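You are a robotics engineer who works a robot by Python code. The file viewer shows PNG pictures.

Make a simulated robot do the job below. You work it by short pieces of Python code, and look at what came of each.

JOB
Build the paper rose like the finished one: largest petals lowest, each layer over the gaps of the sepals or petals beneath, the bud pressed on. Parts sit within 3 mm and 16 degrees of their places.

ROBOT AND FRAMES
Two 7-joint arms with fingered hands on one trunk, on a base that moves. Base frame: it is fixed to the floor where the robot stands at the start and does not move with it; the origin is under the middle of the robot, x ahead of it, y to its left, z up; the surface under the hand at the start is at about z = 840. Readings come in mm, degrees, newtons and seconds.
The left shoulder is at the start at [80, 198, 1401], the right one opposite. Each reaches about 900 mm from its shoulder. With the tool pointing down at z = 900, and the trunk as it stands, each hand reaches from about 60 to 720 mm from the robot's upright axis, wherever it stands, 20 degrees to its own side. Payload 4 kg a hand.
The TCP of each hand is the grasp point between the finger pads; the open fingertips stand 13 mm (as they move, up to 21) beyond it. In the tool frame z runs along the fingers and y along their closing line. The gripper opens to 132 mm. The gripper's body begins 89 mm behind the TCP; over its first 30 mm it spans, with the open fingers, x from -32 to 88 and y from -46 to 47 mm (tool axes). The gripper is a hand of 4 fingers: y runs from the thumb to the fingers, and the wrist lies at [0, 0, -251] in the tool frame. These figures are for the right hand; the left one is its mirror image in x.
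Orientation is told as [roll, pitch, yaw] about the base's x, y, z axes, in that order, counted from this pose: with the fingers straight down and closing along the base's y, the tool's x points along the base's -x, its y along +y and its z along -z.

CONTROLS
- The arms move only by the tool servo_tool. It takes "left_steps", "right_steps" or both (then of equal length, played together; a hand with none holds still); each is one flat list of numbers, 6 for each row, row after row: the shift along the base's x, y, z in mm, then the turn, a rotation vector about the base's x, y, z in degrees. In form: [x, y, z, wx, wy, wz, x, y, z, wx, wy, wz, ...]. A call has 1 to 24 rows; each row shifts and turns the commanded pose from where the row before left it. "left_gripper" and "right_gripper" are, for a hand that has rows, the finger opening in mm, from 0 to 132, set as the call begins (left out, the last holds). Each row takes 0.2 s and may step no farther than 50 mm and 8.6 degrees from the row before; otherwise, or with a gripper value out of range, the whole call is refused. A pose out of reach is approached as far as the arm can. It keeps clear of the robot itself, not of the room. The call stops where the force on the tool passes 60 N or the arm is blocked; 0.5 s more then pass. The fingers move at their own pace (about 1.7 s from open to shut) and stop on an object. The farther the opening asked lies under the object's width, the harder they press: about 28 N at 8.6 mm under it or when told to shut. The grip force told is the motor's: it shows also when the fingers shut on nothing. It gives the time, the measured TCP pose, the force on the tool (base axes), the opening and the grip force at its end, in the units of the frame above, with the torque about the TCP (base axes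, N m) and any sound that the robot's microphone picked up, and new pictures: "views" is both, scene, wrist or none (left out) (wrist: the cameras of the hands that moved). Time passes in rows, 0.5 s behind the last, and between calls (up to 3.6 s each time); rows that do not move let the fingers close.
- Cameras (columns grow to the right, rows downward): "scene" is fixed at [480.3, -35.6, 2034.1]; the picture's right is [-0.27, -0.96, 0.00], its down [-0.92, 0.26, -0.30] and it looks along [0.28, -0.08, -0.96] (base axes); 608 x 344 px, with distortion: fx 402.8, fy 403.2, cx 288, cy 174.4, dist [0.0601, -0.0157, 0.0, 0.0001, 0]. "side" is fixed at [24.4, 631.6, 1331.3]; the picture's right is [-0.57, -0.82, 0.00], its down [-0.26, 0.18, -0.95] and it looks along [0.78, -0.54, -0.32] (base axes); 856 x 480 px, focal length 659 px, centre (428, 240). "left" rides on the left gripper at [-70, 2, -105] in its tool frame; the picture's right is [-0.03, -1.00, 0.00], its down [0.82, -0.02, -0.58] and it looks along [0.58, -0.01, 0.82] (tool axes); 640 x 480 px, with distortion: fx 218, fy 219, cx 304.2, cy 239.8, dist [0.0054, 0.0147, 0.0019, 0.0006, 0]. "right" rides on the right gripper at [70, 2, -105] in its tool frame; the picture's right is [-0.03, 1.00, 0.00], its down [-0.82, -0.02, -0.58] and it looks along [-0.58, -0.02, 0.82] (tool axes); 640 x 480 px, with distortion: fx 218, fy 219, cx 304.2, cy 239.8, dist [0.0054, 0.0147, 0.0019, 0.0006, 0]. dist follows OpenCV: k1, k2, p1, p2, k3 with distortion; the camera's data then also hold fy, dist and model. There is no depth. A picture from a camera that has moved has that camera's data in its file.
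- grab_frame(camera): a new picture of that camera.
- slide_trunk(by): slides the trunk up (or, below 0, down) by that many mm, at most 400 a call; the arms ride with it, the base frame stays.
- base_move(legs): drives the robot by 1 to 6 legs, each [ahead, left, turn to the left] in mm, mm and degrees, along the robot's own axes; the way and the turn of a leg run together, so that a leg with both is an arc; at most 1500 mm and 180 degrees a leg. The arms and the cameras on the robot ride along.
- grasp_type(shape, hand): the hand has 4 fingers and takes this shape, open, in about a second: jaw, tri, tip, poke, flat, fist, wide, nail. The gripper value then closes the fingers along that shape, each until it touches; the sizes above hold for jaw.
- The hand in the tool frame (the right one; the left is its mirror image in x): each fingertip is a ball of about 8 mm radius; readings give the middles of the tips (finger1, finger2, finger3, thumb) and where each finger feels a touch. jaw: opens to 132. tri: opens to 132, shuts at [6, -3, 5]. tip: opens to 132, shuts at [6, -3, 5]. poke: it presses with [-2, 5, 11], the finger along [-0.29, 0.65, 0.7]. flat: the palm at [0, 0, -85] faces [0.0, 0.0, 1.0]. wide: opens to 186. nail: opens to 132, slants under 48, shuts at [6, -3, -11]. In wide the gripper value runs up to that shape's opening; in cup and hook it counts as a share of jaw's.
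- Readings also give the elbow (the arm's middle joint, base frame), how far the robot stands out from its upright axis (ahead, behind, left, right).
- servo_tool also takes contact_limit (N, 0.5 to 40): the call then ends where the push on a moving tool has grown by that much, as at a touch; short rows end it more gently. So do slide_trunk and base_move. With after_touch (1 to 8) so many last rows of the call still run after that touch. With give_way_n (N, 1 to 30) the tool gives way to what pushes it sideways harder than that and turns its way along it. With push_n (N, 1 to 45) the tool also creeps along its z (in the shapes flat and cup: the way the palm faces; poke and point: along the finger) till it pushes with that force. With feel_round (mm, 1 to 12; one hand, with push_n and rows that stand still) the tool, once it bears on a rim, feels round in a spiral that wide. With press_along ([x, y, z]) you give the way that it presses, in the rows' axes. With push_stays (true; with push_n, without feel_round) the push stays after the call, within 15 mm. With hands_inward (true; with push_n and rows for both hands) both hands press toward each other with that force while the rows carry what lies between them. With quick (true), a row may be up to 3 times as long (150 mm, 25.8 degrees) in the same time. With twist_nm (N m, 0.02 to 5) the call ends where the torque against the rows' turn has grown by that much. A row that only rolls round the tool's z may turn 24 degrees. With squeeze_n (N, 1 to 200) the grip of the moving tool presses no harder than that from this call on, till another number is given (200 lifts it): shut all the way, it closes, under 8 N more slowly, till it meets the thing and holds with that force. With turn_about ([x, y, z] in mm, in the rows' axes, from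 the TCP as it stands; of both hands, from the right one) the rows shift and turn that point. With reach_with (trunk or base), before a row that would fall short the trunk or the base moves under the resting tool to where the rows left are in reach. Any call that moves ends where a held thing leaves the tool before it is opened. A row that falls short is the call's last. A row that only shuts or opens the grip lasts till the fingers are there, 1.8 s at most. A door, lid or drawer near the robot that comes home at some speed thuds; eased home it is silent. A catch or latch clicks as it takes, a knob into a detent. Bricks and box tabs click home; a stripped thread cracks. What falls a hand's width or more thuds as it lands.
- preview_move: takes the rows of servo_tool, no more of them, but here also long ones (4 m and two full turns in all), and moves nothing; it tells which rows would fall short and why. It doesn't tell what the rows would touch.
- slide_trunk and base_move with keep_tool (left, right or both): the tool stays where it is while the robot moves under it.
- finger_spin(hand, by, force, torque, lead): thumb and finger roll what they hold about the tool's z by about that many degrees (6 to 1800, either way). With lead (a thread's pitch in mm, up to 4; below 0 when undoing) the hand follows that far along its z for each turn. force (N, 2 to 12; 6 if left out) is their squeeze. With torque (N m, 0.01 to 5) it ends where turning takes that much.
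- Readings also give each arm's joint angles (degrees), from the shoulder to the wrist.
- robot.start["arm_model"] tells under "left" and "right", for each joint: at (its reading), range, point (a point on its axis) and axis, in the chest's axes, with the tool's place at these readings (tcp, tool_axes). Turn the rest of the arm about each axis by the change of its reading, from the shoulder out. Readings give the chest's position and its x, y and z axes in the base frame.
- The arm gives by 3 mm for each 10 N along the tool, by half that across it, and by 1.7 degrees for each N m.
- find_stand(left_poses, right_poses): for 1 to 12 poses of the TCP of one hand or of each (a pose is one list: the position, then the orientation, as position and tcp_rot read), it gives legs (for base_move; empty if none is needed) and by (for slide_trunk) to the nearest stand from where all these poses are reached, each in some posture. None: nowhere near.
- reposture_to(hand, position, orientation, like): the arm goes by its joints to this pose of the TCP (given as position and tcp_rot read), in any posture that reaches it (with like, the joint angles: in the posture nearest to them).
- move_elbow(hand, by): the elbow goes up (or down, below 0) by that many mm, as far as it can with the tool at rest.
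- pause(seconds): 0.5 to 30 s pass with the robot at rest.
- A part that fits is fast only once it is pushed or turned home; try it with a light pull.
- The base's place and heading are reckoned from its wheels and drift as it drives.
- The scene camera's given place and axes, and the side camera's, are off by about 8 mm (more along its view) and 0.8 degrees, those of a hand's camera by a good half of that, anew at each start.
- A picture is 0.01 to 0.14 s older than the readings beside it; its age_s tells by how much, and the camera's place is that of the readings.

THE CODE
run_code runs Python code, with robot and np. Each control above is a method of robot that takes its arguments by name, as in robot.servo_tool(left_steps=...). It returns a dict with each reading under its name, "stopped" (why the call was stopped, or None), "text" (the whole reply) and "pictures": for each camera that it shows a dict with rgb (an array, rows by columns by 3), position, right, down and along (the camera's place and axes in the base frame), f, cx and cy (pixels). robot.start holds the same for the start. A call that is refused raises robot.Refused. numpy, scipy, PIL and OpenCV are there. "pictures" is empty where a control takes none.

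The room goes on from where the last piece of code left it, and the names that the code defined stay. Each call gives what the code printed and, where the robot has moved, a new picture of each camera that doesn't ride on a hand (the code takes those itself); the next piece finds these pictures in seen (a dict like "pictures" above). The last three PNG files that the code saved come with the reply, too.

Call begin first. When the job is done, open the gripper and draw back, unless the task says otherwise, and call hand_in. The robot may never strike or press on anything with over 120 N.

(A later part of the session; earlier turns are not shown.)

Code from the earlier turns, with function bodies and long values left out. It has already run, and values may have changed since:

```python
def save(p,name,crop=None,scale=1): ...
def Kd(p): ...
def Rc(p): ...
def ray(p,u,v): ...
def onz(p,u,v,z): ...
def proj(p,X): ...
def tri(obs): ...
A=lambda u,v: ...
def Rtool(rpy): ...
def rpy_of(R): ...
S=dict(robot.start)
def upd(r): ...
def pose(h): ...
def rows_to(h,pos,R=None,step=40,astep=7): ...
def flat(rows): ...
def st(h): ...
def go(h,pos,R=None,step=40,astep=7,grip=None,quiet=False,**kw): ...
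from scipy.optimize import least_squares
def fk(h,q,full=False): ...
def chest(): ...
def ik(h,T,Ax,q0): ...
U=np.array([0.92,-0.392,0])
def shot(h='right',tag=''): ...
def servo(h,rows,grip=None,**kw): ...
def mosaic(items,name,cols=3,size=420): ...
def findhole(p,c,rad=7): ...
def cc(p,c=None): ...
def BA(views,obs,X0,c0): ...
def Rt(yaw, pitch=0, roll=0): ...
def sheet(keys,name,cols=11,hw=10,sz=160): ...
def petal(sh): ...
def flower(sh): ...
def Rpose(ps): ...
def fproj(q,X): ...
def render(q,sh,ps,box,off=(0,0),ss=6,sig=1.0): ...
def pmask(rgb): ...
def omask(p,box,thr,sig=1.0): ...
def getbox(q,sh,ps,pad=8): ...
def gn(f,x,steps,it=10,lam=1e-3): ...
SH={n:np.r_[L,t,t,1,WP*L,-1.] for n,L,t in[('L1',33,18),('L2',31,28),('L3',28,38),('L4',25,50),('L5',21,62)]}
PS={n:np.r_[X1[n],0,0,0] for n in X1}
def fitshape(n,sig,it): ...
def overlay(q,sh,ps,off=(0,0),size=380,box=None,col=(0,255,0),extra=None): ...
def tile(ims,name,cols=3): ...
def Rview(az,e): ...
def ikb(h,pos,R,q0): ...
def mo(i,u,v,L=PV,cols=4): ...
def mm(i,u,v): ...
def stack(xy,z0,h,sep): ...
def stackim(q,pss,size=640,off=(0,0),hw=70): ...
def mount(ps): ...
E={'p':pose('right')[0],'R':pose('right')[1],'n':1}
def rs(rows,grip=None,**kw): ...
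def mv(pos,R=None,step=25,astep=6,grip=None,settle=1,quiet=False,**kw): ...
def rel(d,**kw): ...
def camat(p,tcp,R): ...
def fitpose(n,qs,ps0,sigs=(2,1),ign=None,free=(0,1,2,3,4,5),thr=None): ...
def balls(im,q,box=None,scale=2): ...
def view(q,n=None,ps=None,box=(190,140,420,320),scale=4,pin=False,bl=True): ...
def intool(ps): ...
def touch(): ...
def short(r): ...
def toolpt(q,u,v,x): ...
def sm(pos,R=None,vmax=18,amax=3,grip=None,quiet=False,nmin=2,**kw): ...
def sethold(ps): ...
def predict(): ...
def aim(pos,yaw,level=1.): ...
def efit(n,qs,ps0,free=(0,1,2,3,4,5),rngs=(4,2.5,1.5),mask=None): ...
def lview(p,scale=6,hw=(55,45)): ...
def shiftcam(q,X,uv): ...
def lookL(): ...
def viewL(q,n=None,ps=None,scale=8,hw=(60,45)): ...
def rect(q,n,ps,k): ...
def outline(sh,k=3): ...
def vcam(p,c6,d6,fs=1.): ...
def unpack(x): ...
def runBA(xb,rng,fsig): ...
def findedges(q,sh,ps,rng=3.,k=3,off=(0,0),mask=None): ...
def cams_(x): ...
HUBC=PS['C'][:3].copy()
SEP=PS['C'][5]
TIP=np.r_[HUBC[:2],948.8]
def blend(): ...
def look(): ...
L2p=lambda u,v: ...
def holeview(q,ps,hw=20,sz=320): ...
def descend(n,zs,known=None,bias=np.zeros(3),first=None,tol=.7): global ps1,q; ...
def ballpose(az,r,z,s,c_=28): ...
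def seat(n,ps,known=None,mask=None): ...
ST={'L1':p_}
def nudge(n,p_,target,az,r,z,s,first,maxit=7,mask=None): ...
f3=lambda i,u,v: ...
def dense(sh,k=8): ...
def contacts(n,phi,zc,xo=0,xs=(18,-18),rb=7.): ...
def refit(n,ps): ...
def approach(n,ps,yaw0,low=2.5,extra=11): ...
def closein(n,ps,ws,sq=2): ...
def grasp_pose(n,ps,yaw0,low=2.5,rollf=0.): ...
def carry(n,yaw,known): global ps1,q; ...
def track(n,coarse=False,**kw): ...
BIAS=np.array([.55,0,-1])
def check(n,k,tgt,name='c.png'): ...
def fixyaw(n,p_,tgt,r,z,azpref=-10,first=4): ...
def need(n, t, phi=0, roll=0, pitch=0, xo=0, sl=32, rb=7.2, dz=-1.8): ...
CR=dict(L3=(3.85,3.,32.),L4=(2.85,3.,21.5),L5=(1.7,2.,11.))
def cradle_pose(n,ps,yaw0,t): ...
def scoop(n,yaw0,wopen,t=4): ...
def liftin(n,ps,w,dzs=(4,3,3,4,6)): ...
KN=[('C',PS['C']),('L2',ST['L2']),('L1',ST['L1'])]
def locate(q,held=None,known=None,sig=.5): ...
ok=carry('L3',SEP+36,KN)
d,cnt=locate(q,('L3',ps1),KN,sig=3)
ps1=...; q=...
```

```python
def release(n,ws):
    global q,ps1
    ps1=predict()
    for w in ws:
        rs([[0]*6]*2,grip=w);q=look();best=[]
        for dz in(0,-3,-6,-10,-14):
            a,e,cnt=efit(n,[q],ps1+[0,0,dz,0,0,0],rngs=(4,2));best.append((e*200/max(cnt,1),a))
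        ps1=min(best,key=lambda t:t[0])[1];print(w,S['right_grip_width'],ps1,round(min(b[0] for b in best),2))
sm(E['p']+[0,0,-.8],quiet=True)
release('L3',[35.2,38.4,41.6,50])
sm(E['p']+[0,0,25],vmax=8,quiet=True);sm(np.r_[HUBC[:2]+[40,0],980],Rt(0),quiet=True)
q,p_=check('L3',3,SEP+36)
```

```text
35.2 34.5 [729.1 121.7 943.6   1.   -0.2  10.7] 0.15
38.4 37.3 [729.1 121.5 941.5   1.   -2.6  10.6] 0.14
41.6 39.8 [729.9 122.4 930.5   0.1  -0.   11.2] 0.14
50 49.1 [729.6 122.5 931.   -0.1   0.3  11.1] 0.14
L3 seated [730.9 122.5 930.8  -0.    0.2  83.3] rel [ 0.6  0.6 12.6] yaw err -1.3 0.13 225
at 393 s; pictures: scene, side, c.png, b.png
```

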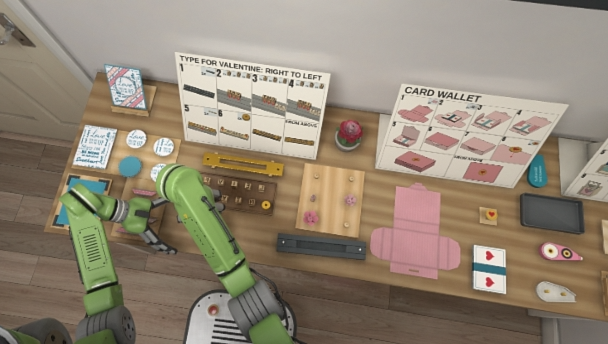

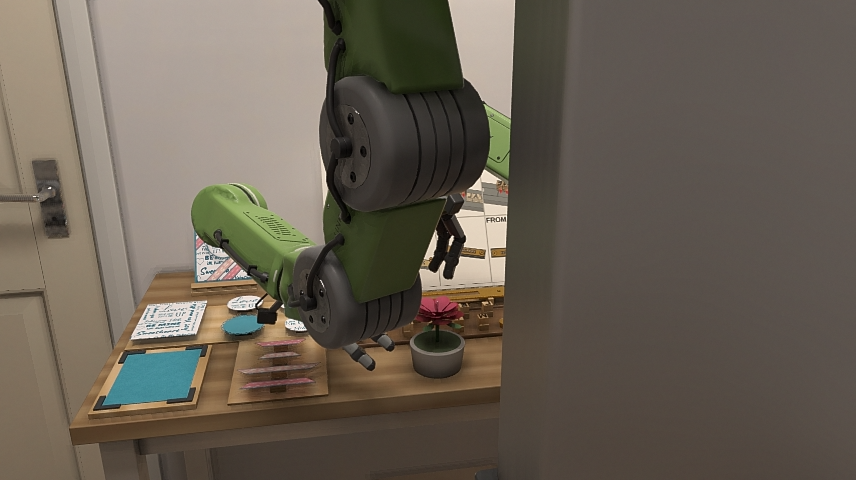

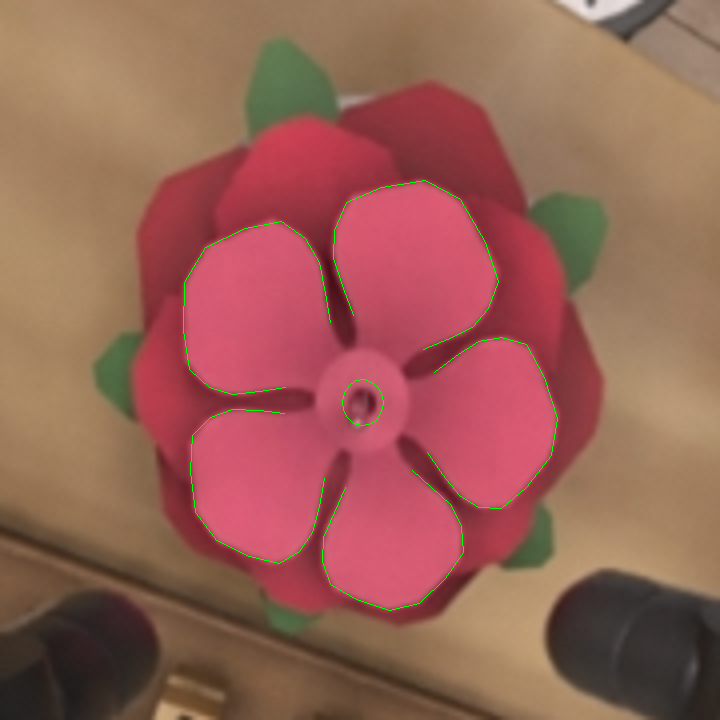

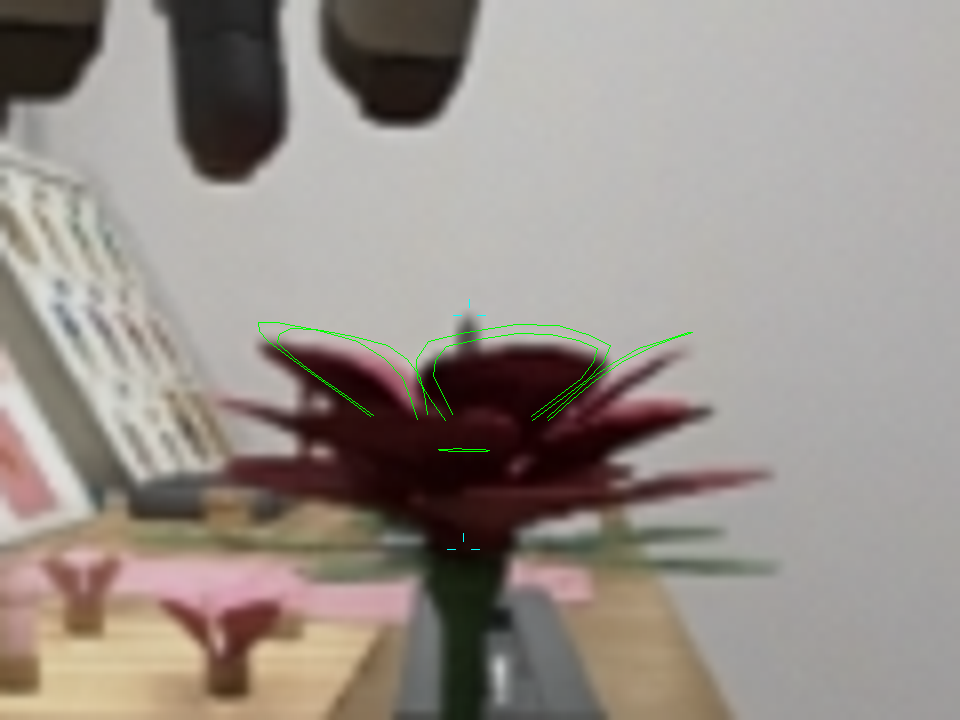

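```python
ST['L3']=p_.copy();ST['L3'][:3]=HUBC+[0,0,12.4]
q,ps1=scoop('L4',-28,42,t=4)
if np.hypot(*ps1[3:5])<3:
    q,ps1=liftin('L4',ps1,23.5)
    upd(robot.pause(seconds=1.5));q,ps1=track('L4')
```

```text
[ 688.8 -161.5  866.4] -27.988722787666717 -1
L4 [ 686.6 -163.3  862.2    0.2   -0.3   26. ] 0.13 225 tool [ 1.4 -5.  49. ] F [-0.4, -0.1, -0.6]
L4 [ 687.3 -163.4  862.2   -0.4   -0.2   25.9] 0.15 223 tool [-1.1 -3.8 29. ] F [-0.1, -0.5, 0.1]
L4 [ 687.3 -162.9  861.7   -0.3   -0.2   26. ] 0.18 223 tool [-0.3 -3.2 16. ] F [-0.5, -0.3, 0.2]
L4 [ 687.3 -162.7  862.1   -0.3    0.1   25.9] 0.17 221 tool [ 0.4 -2.6  3.6] F [-0.1, -0.4, 0.2]
L4 [ 687.  -162.8  862.1   -0.4    0.1   25.8] 0.19 222 tool [ 0.5 -2.7  4.2] F [0.2, -0.4, 0.3]
[]
L4 [ 687.  -162.8  862.2   -0.3   -0.1   25.8] 0.17 221 tool [ 0.5 -2.7  4.2] F [-0.1, 0.1, -0.2]
24.2
L4 [ 686.8 -163.1  862.4   -1.1    1.2   25.9] 0.17 220 tool [ 0.2 -3.8  7.9] F [0.5, 0.2, 0.1]
L4 [ 686.8 -163.2  864.4   -1.4    1.7   25.9] 0.16 220 tool [-0.1 -3.8  8.9] F [-0.4, 0.3, -0.5]
L4 [ 687.  -163.2  867.6   -1.3    1.9   26. ] 0.18 220 tool [-0.1 -3.8  8.9] F [-0.1, -0.3, 0.5]
L4 [ 686.9 -163.6  872.    -1.5    1.8   26. ] 0.17 219 tool [-0.1 -3.8  8.9] F [0.5, 0.0, 0.2]
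L4 [ 686.9 -163.4  877.7   -1.4    1.8   25.8] 0.2 214 tool [-0.  -3.8  8.9] F [1.2, 0.3, -0.2]
412.1 L4 pose [ 686.9 -163.4  877.7   -1.5    1.8   25.8] in tool [-0.  -3.8  8.9] moved [-0. -0.  0.] 0.1 err 0.17 212
at 412 s; pictures: scene, side, a.png
```

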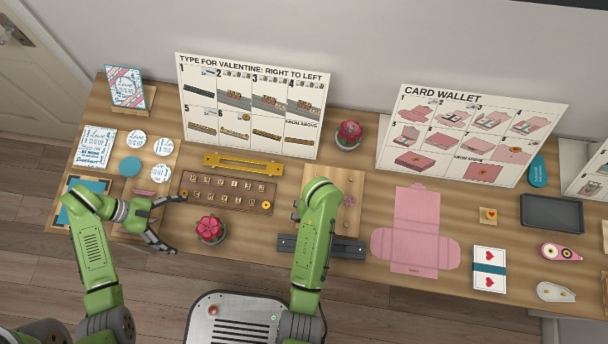

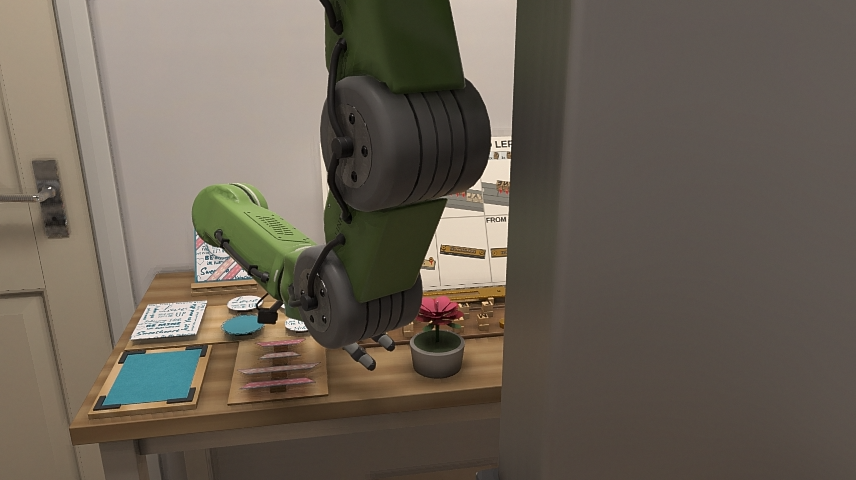

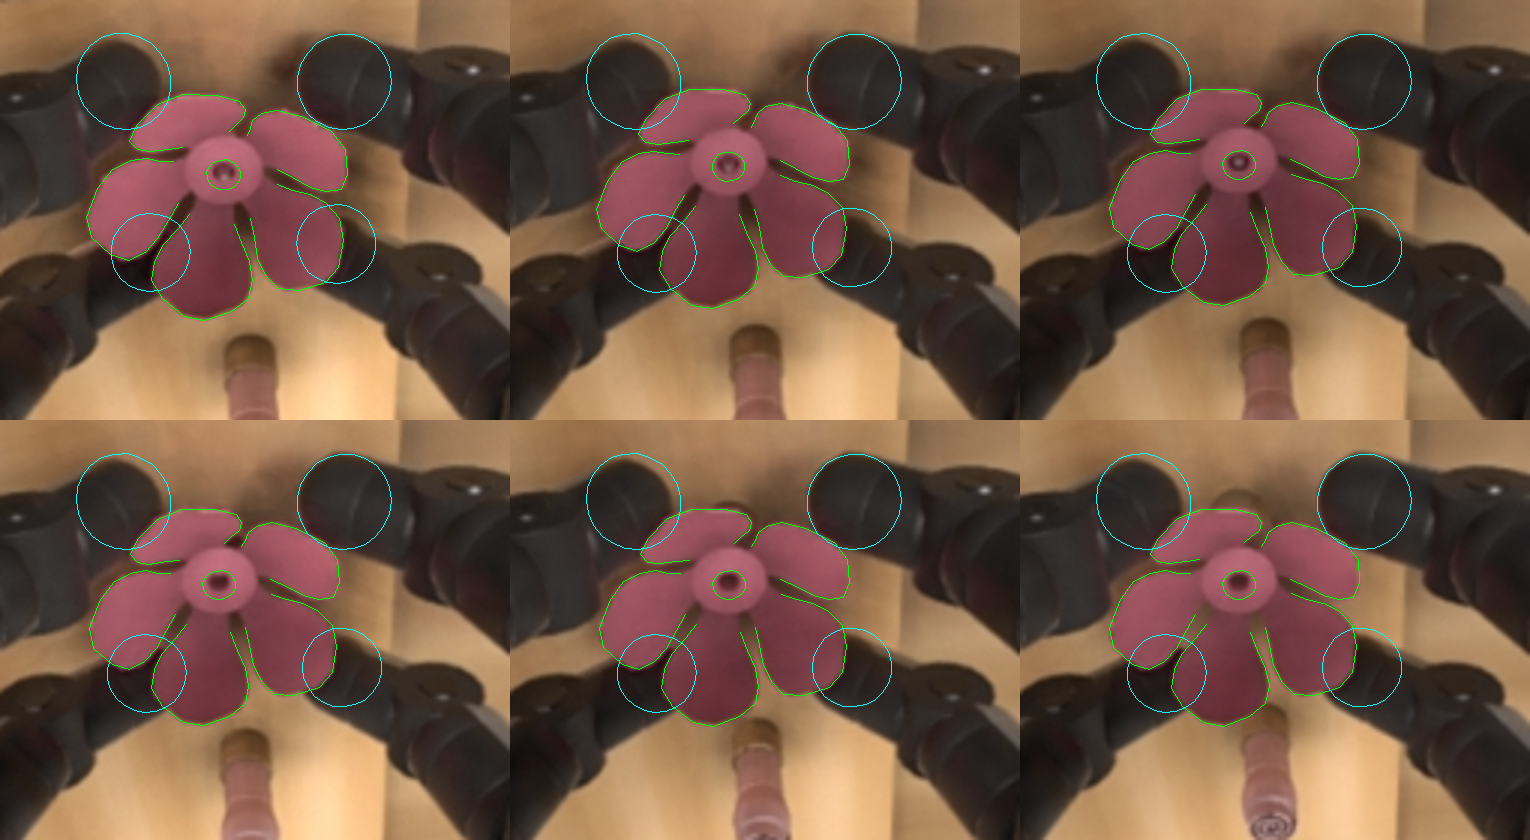

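```python
KN=[('C',PS['C']),('L3',ST['L3']),('L2',ST['L2']),('L1',ST['L1'])]
ok=carry('L4',SEP,KN);view(q,'L4',ps1,box=(190,20,420,320),scale=3,pin=True).save('c.png')
d,cnt=locate(q,('L4',ps1),KN,sig=3)
if ok and np.linalg.norm(d)<2.5 and cnt>150:
    sm(*aim(np.r_[TIP[:2]-BIAS[:2],970],predict()[5]+(SEP-predict()[5]+36)%72-36,level=1),vmax=8,quiet=True);q,ps1=track('L4')
    descend('L4',[964,960,957],KN,BIAS)
```

```text
414.0 L4 pose [ 687.  -163.3  897.7   -0.4    2.1   26. ] in tool [-0.  -3.7  8.9] moved [0.  0.1 0.1] 0.8 err 0.18 214
415.8 L4 pose [ 697.4 -151.3  945.1    0.     0.9   25.3] in tool [ 0.1 -3.6  9.1] moved [0.1 0.1 0.2] 0.5 err 0.15 214
418.3 L4 pose [754.1 -59.8 964.6  -0.8   0.3  36.9] in tool [ 0.1 -3.6  9. ] moved [ 0.   0.  -0.1] 0.8 err 0.23 210
421.6 L4 pose [775.3 102.8 978.2  -0.3  -0.3  48.7] in tool [-0.  -3.6  8.9] moved [-0.1 -0.  -0.1] 0.5 err 0.25 205
[ 4.8 -1.3 -4.9] scene shift (array([ 0.4,  0.7, -0.4]), 367)
423.9 L4 pose [729.5 122.5 969.8   0.3  -0.2  48.8] in tool [-0.1 -3.6  9.1] moved [-0.1  0.1  0.2] 0.4 err 0.18 207
425.0 L4 pose [730.  122.6 964.4   0.4  -0.1  48.7] in tool [-0.2 -3.6  9.3] moved [-0.1 -0.   0.2] 0.1 err 0.2 213
    hole vs tip [ 1.4  1.1 15.9] [ 1.2  0.3 -0.1] 166 F [0.2, -0.1, 1.0] 0.0
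425.9 L4 pose [729.3 122.2 960.    0.5  -0.2  48.8] in tool [-0.2 -3.6  9.3] moved [ 0. -0. -0.] 0.1 err 0.2 214
    hole vs tip [ 0.7  0.1 11.6] [ 1.2 -0.2 -0.1] 161 F [0.1, 0.4, -0.4] 0.1
426.7 L4 pose [729.2 121.6 957.1   0.4  -0.2  48.7] in tool [-0.2 -3.5  9.2] moved [ 0.1  0.  -0.1] 0.1 err 0.2 218
    hole vs tip [-0.1 -0.1  8.4] [ 0.5  0.2 -0.3] 155 F [0.6, 0.1, 0.0] 0.0
at 427 s; pictures: scene, side, c.png, a.png, b.png
```

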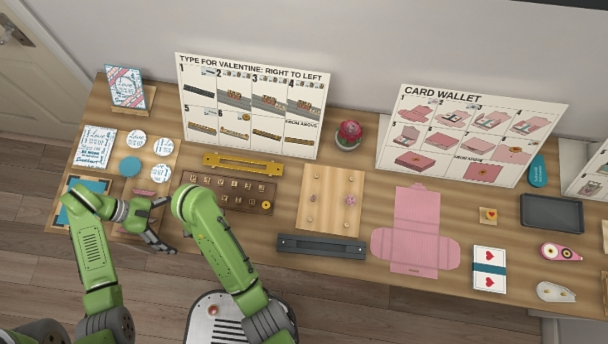

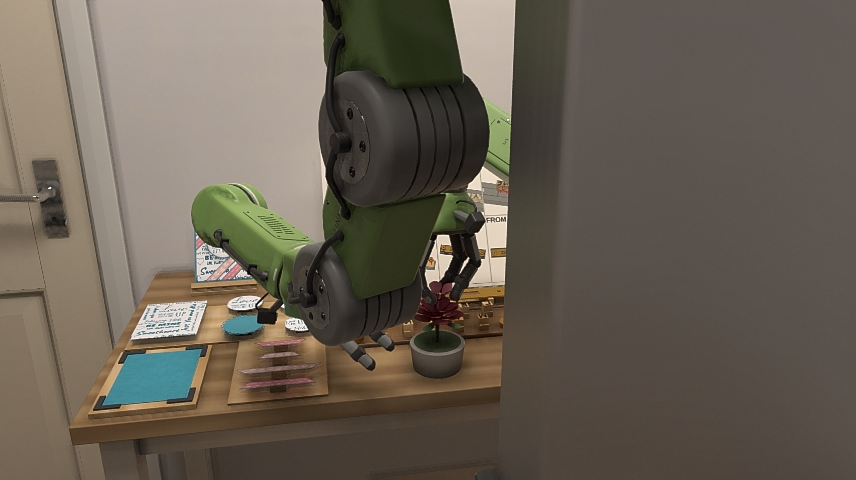

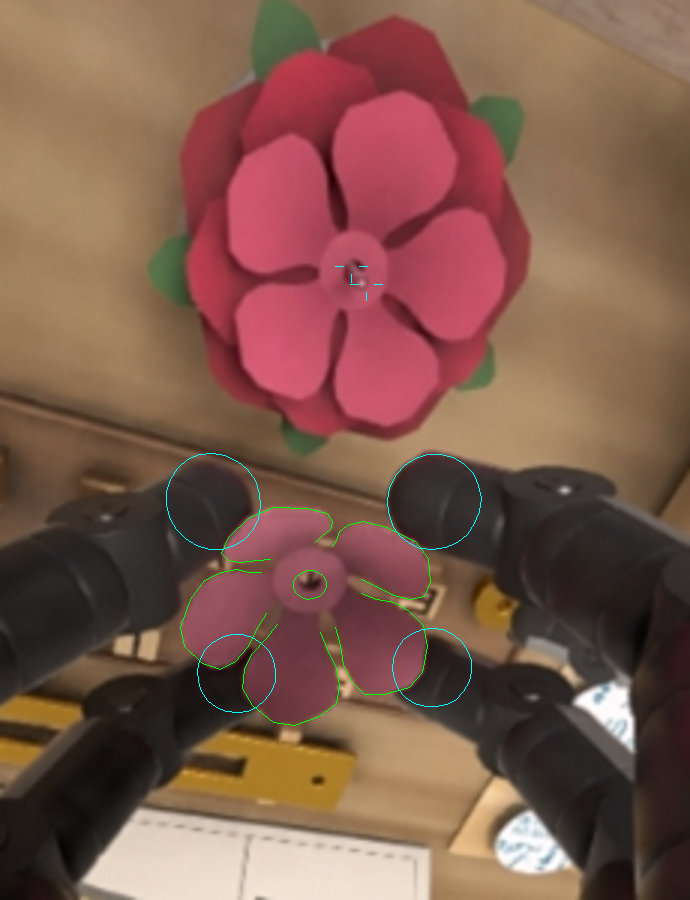

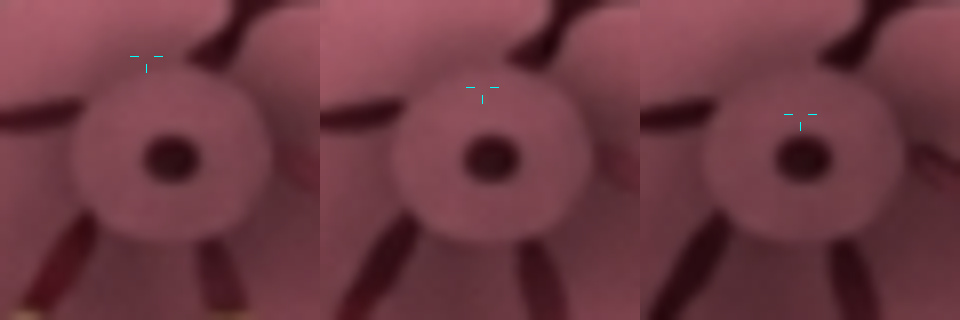

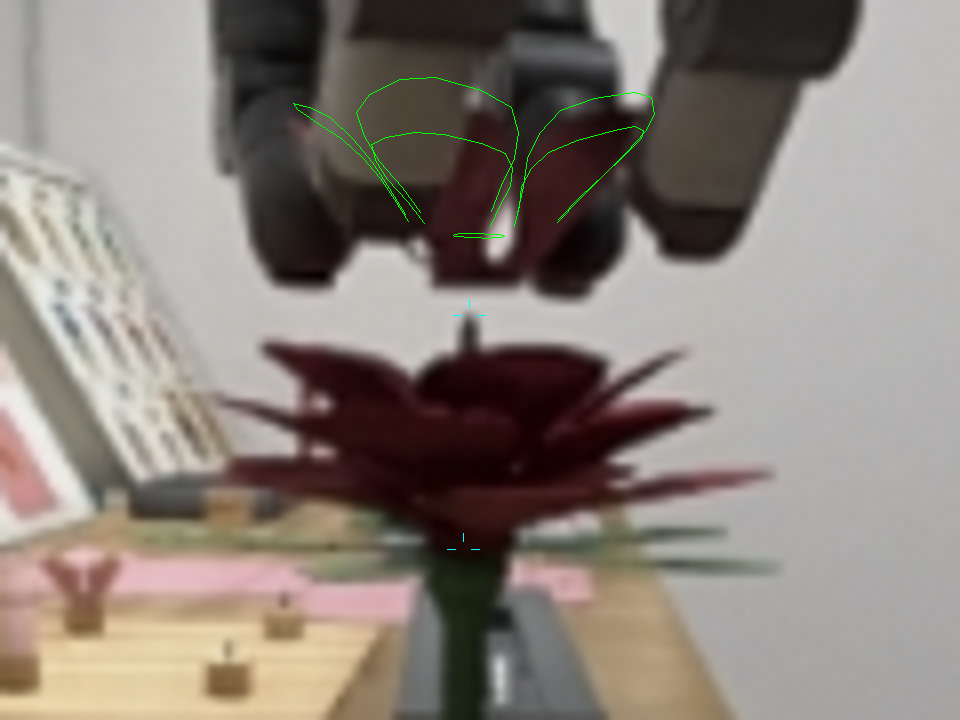

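```python
BIAS4=BIAS-U*.7
descend('L4',[955,953.2,951.3],KN,BIAS4,first=(U*.8)[:2],tol=1.)
```

```text
427.5 L4 pose [729.6 121.6 954.6   0.5  -0.3  48.7] in tool [-0.2 -3.5  9.3] moved [-0.1 -0.   0.1] 0.2 err 0.21 219
    hole vs tip [0.2 0.  6.1] [ 1.   0.1 -0.2] 166 F [-0.3, 0.6, 0.7] 0.1
428.2 L4 pose [730.  121.3 953.4   0.5  -0.2  48.7] in tool [-0.2 -3.5  9.2] moved [ 0.1  0.  -0.1] 0.1 err 0.21 220
    hole vs tip [0.3 0.  4.9] [ 0.7  0.4 -0.1] 152 F [0.7, -0.2, 1.0] 0.0
428.9 L4 pose [729.8 121.7 951.2   0.6  -0.2  48.8] in tool [-0.1 -3.5  9.1] moved [ 0.   0.  -0.1] 0.2 err 0.2 221
    hole vs tip [0.5 0.4 3. ] [1.1 0.3 0.2] 143 F [-0.1, 0.8, 0.9] 0.0
at 429 s; pictures: scene, side, a.png, b.png
```

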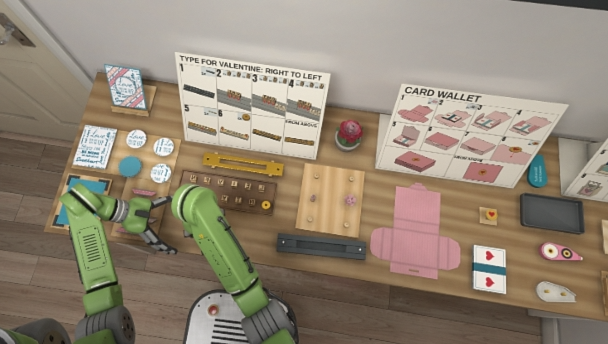

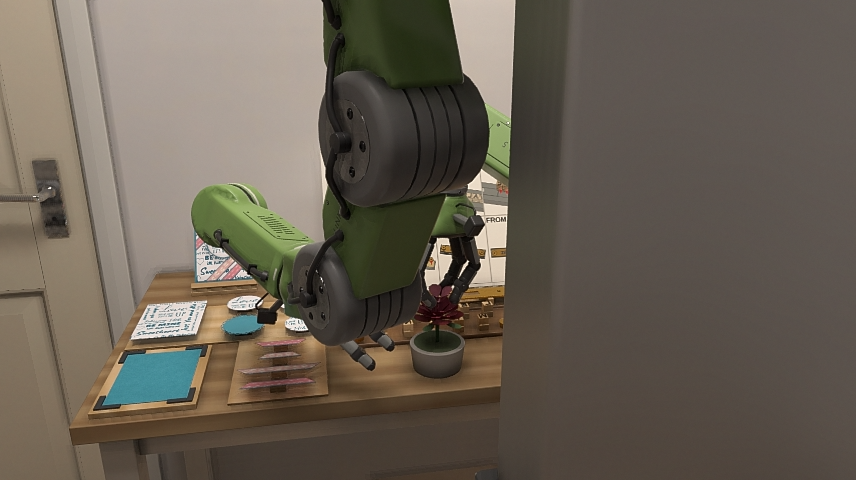

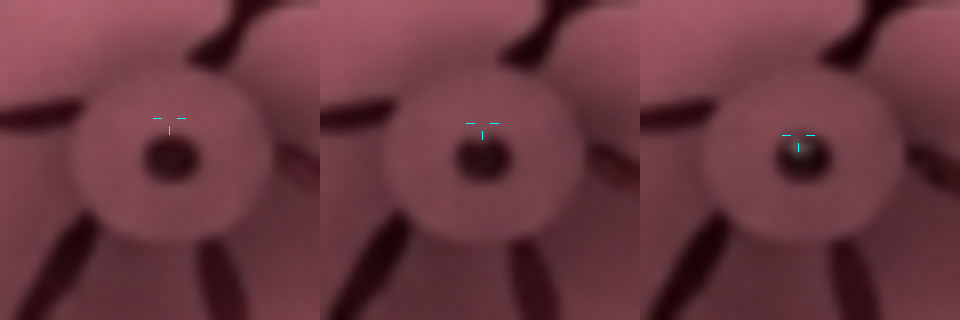

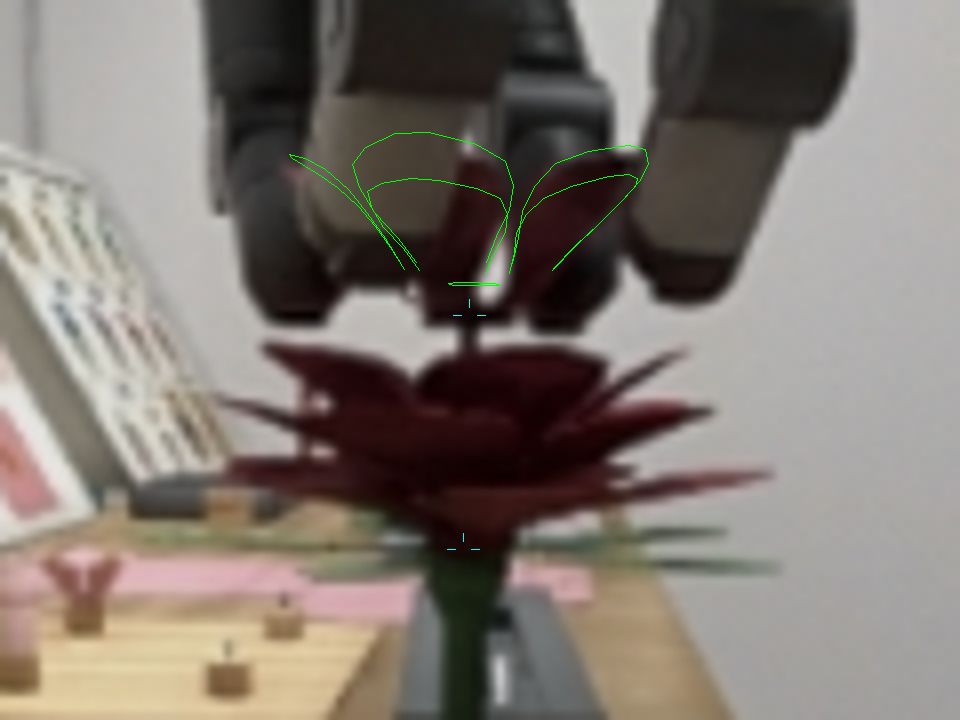

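```python
descend('L4',[949.4],KN,BIAS4,first=[0,-.2],tol=1.)
release('L4',[26.7,29.9,33.1,40])
sm(E['p']+[0,0,25],vmax=8,quiet=True);sm(np.r_[HUBC[:2]+[40,0],985],Rt(0),quiet=True)
q,p_=check('L4',4,SEP)
```

```text
429.7 L4 pose [730.1 121.9 949.6   0.6  -0.4  48.7] in tool [-0.2 -3.5  9.2] moved [-0.1  0.   0.1] 0.0 err 0.21 219
    hole vs tip [ 0.4 -0.   1.3] [ 0.7 -0.3  0.1] 134 F [-0.1, -0.5, -0.2] 0.0
26.7 28.2 [730.4 122.5 947.    1.4  -3.   47.4] 0.19
29.9 31.3 [729.8 122.7 944.5   3.   -4.2  48.1] 0.16
33.1 33.4 [730.4 121.5 935.1   1.3  -0.8  51.3] 0.14
40 40.7 [730.6 121.6 935.2   1.    0.3  51.3] 0.15
L4 seated [730.9 121.7 935.1   0.   -0.3  51.3] rel [ 0.6 -0.2 16.8] yaw err 2.7 0.13 225
at 435 s; pictures: scene, side, a.png, c.png, b.png
```

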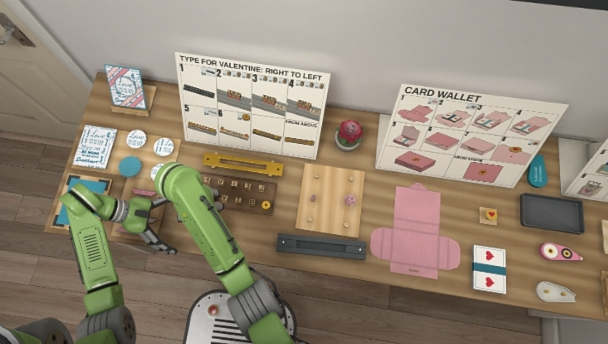

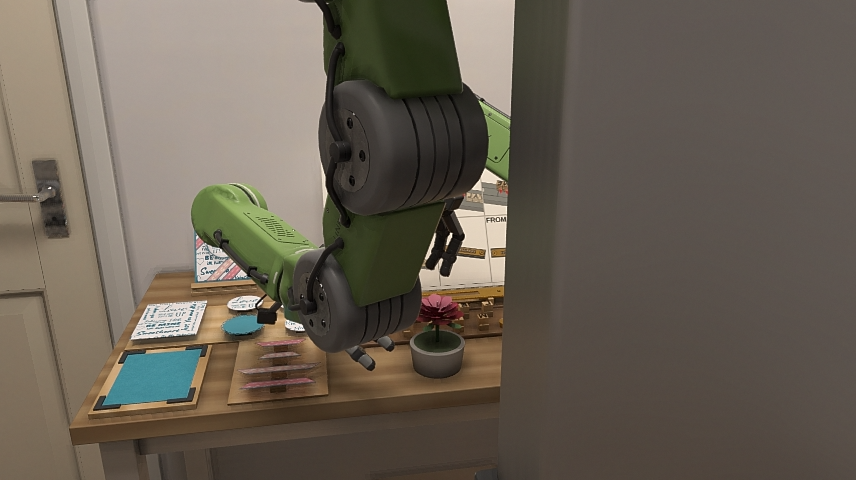

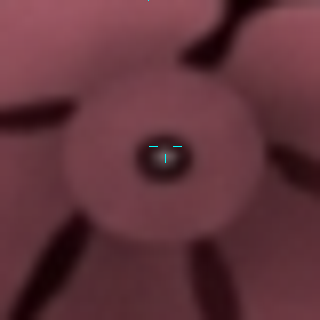

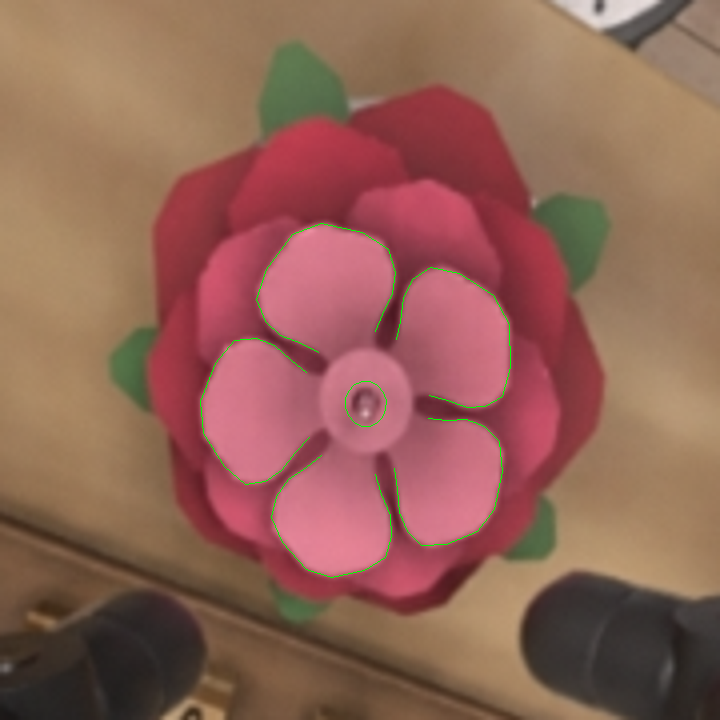

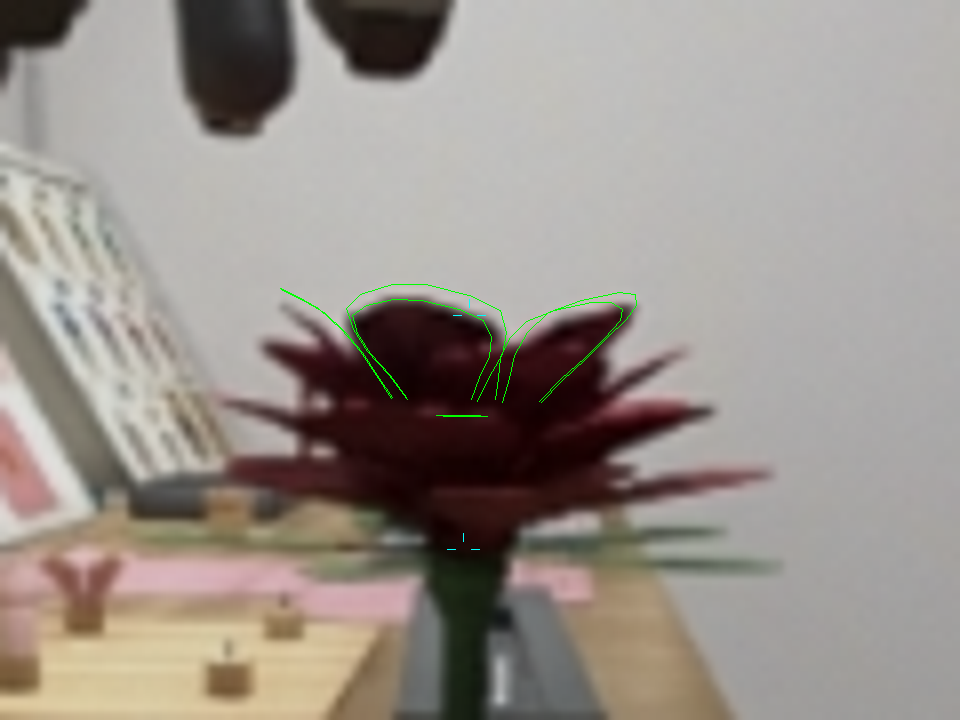

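```python
ST['L4']=p_.copy();ST['L4'][:3]=HUBC+[.2,-.2,16.7]
CR['L5']=(2.0,2.,15)
q,ps1=scoop('L5',-47,32,t=5)
if np.hypot(*ps1[3:5])<3:
    q,ps1=liftin('L5',ps1,15,dzs=(4,3,3,3,4))
    upd(robot.pause(seconds=1.5));q,ps1=track('L5');print(S['right_grip_width'])
```

```text
[ 704.7 -294.1  864.7] -47.01950068851487 1
L5 [ 706.2 -293.1  858.7   -0.3   -0.7   43.1] 0.19 193 tool [ 0.4  3.7 51.1] F [0.3, 1.0, 0.4]
L5 [ 705.9 -293.2  859.3   -0.2   -0.5   43.1] 0.14 212 tool [-0.3  2.8 29.5] F [0.1, -0.5, -0.4]
L5 [ 705.5 -293.3  859.    -0.2    0.    43. ] 0.16 206 tool [ 0.4  2.2 17.5] F [0.0, -0.2, -0.2]
L5 [ 706.  -292.6  859.3   -0.1    0.1   42.9] 0.17 204 tool [-0.1  2.5  5. ] F [-0.2, -0.4, 0.4]
L5 [ 706.  -292.4  859.3   -0.2   -0.2   42.9] 0.15 206 tool [0.5 1.5 4.6] F [-0.6, 0.0, 0.1]
[]
L5 [ 706.1 -292.5  859.4   -0.4   -0.2   42.8] 0.17 207 tool [0.4 1.5 4.5] F [-1.1, 0.0, 0.2]
13.3
L5 [ 705.7 -293.1  859.3   -0.1    0.1   42.9] 0.17 203 tool [0.3 1.8 8.5] F [-0.9, 0.3, -0.1]
L5 [ 705.8 -293.3  859.3   -0.2   -0.    42.9] 0.2 203 tool [ 0.2  1.9 12. ] F [-0.1, -0.4, 0.0]
L5 [ 706.3 -293.1  860.6    0.    -1.9   43.7] 0.17 204 tool [-0.1  1.8 14.2] F [-0.3, 0.6, 0.6]
L5 [ 706.2 -293.3  862.8    0.1   -1.8   43.7] 0.18 205 tool [-0.1  1.8 14.3] F [0.0, 0.1, -0.8]
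L5 [ 705.9 -293.2  866.3    0.    -2.    43.7] 0.17 203 tool [-0.1  1.8 14.3] F [-0.6, 0.3, 0.4]
454.1 L5 pose [ 706.  -293.2  866.3    0.    -2.1   43.6] in tool [-0.2  1.8 14.3] moved [-0.  0.  0.] 0.1 err 0.17 206
13.3
at 454 s; pictures: scene, side, a.png
```

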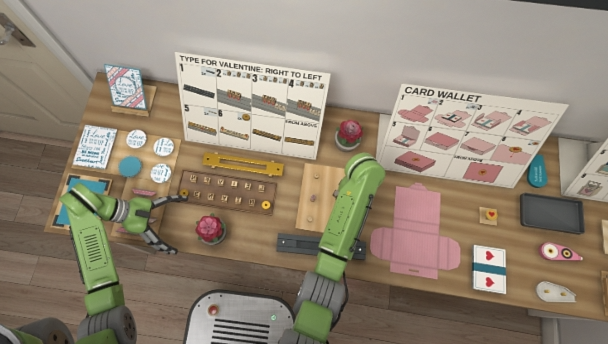

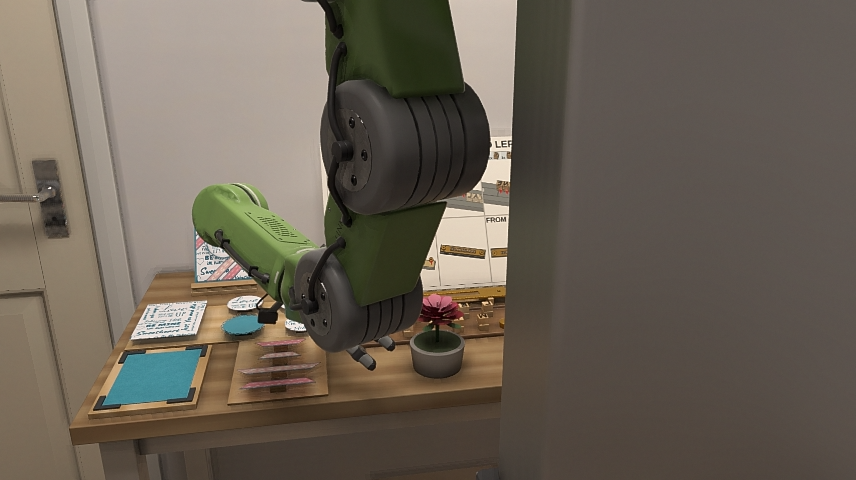

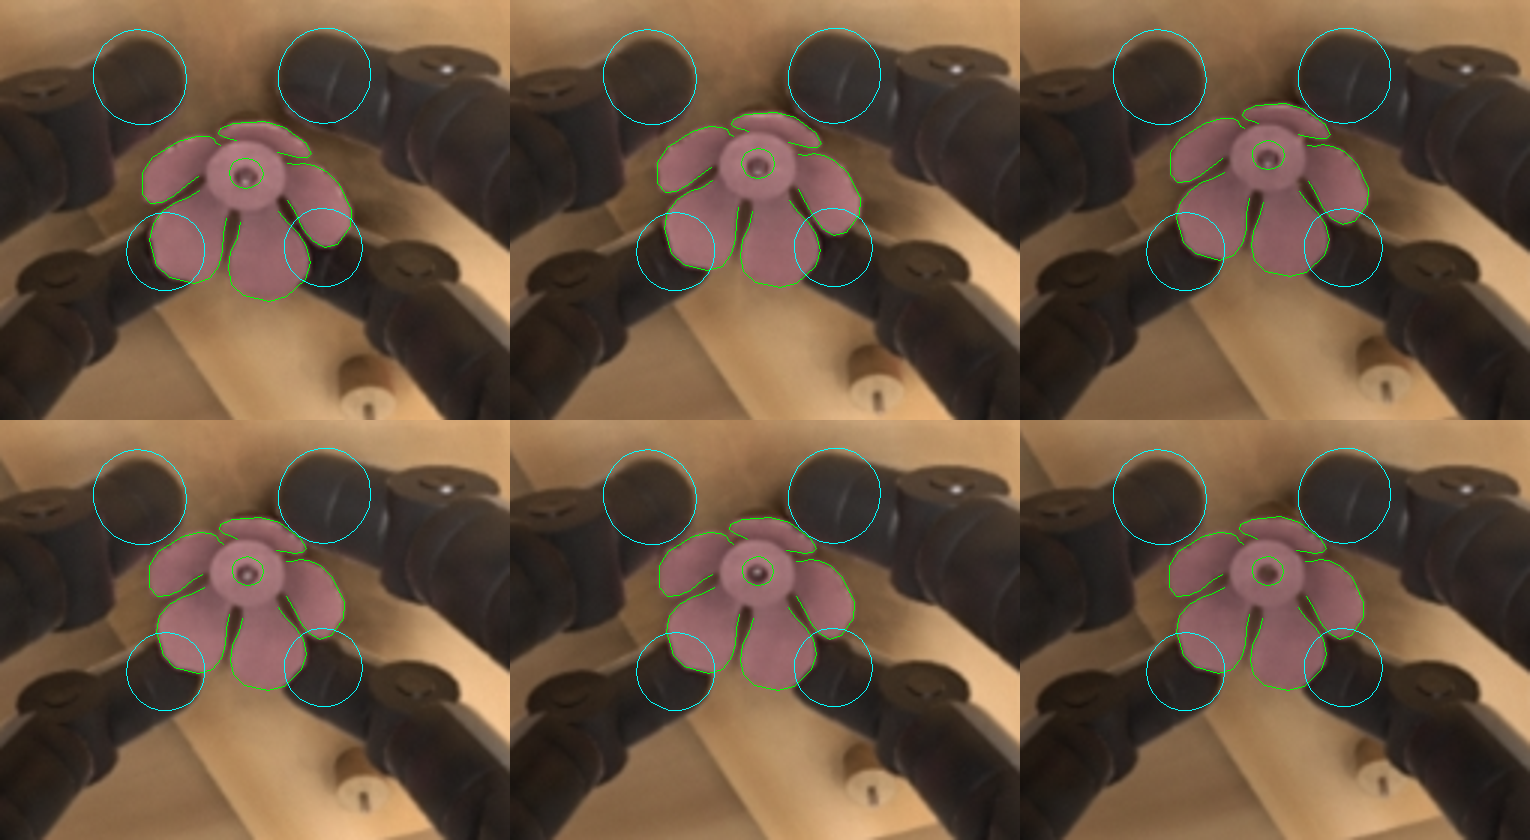

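```python
sm(E['p']+[0,0,-5],vmax=1.5,quiet=True);q,ps1=track('L5')
sm(E['p']+[0,0,-8],vmax=2,quiet=True);q,ps1=refit('L5',np.r_[ps1[:2],859.5,0,0,ps1[5]])
rs([[0]*6]*3,grip=21)
ps=ps1.copy();ps[3:5]=0;G,RG,s,yaw=cradle_pose('L5',ps,-47,7);sm(G,RG,quiet=True)
q,ps1=liftin('L5',ps,13.2,dzs=(3,3,3,4))
upd(robot.pause(seconds=1.5));q,ps1=track('L5');print(S['right_grip_width'],S['right_fingertips'])
```

```text
455.6 L5 pose [ 705.8 -293.   862.1   -0.    -1.9   43.8] in tool [-0.2  1.8 14.3] moved [-0. -0. -0.] 0.1 err 0.17 204
L5 [ 705.9 -292.5  859.6   -0.1   -0.3   43.7] 0.18 207 tool [0.6 2.2 8.7] F [1.7, -0.4, 0.4]
L5 [ 706.  -292.7  859.8    0.    -0.1   43.7] 0.17 208 tool [-0.   1.9  7.3] F [0.0, 0.5, 0.5]
12.8
L5 [ 705.9 -293.1  859.4   -0.4   -0.    43.5] 0.17 201 tool [-0.2  2.  10.6] F [-0.2, 0.2, -0.5]
L5 [ 705.6 -293.1  859.5   -0.    -2.2   44.6] 0.2 211 tool [-0.5  1.9 12.8] F [-0.2, -0.1, 0.9]
L5 [ 705.9 -293.8  861.7   -2.4   -3.7   49.5] 0.15 211 tool [-1.3  1.  13.4] F [-0.6, -0.9, -0.5]
L5 [ 705.2 -292.8  866.9   -0.9   -1.3   49.6] 0.16 211 tool [-0.3  0.9 13. ] F [0.6, 0.2, 0.1]
466.0 L5 pose [ 705.3 -292.9  866.8   -1.    -1.2   49.5] in tool [-0.4  0.9 13.2] moved [-0.1 -0.   0.1] 0.1 err 0.16 208
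13.2 [[18.5, 14.4, 6.3], [-17.8, 15.2, 4.8], [-18.0, -14.3, 4.7], [19.2, -14.2, 5.2]]
at 466 s; pictures: scene, side, a.png
```

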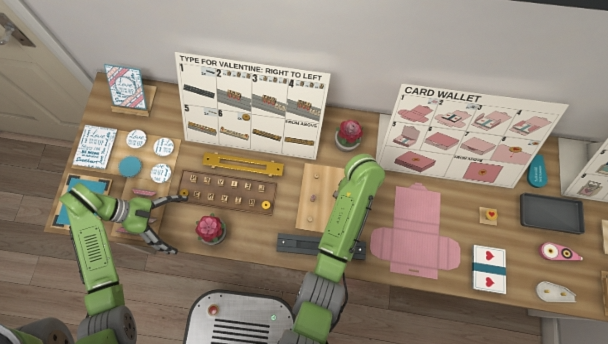

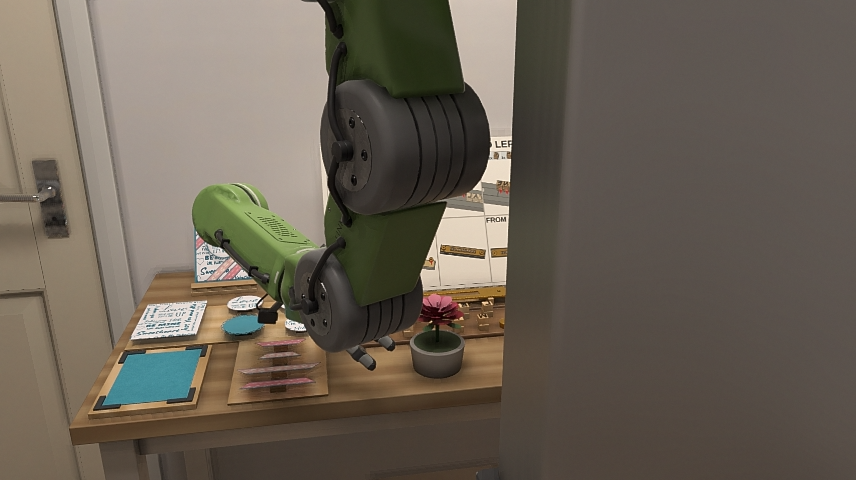

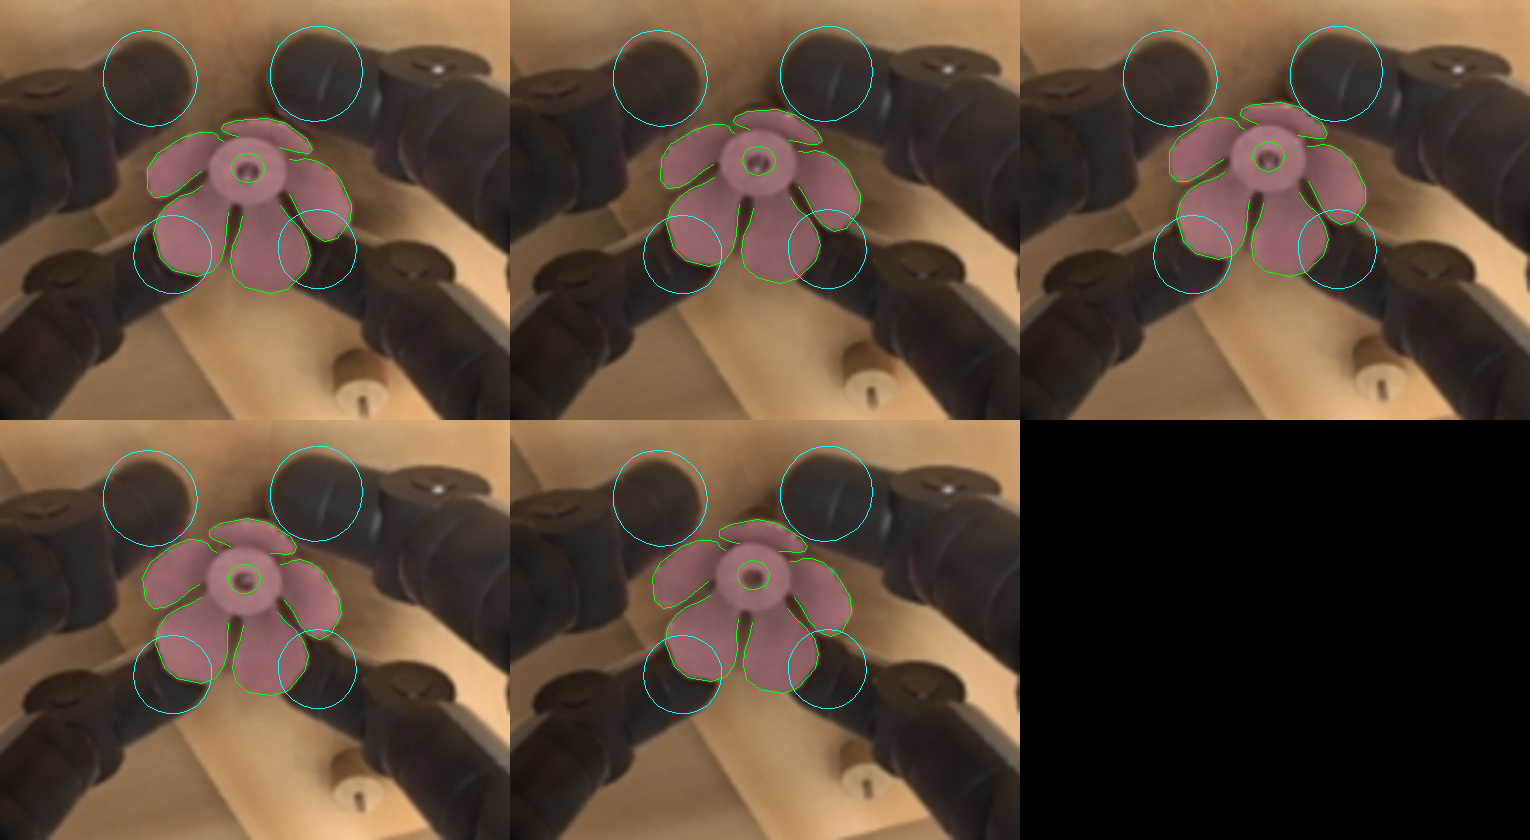

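```python
sm(E['p']+np.r_[np.array([705.9,-292.9])-predict()[:2],-5],vmax=1.5,quiet=True);q,ps1=track('L5')
sm(E['p']+[0,0,-8],vmax=2,quiet=True);q,ps1=refit('L5',np.r_[ps1[:2],859.5,0,0,ps1[5]])
rs([[0]*6]*3,grip=21)
ps=ps1.copy();ps[3:5]=0;G,RG,s,yaw=cradle_pose('L5',ps,-42,5);sm(G,RG,quiet=True);q,ps=refit('L5',ps);ps[3:5]=0
G,RG,s,yaw=cradle_pose('L5',ps,-42,5);sm(G,RG,quiet=True)
q,ps1=liftin('L5',ps,10.2,dzs=(3,3,3,4))
upd(robot.pause(seconds=1.5));q,ps1=track('L5');print(S['right_grip_width'],S['right_fingertips'],rpy_of(E['R']))
```

```text
467.5 L5 pose [ 705.9 -292.9  862.3   -0.2   -0.7   49.3] in tool [ 0.1  0.9 13.1] moved [ 0.5  0.1 -0.1] 1.1 err 0.17 205
L5 [ 706.  -292.7  859.1   -0.2    0.3   49.2] 0.19 204 tool [0.3 1.5 7.7] F [0.7, -0.1, 0.3]
L5 [ 705.7 -292.4  860.4   -0.2    0.    49.3] 0.2 205 tool [-0.5  1.6  4.2] F [0.0, -0.6, 0.0]
L5 [ 705.1 -292.6  860.    -0.1    0.    49.2] 0.18 205 tool [0.7 1.8 5.3] F [0.6, -0.4, 0.2]
9.1
L5 [ 705.1 -293.4  860.    -0.3    0.    49.4] 0.19 206 tool [0.6 1.6 8.3] F [-0.7, -0.5, 0.1]
L5 [ 705.2 -292.8  860.7    1.5    0.6   49.5] 0.19 198 tool [ 0.9  2.1 10.5] F [0.3, -0.3, 0.2]
L5 [ 705.2 -292.6  863.     1.5    0.3   49.6] 0.2 202 tool [ 0.9  2.2 10.5] F [-0.4, 0.1, 0.3]
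L5 [ 705.3 -293.3  866.3   -1.6   -0.    51.8] 0.19 198 tool [ 0.2  1.2 10.7] F [0.1, -0.8, -0.2]
480.3 L5 pose [ 705.4 -293.3  866.3   -1.5   -0.    51.8] in tool [ 0.2  1.2 10.7] moved [-0. -0.  0.] 0.0 err 0.19 199
8.7 [[17.6, 13.5, 4.7], [-18.0, 12.3, 5.4], [-18.6, -13.1, 6.0], [19.2, -13.1, 6.5]] [ -2.2  -0.4 -40.4]
at 480 s; pictures: scene, side, a.png
```

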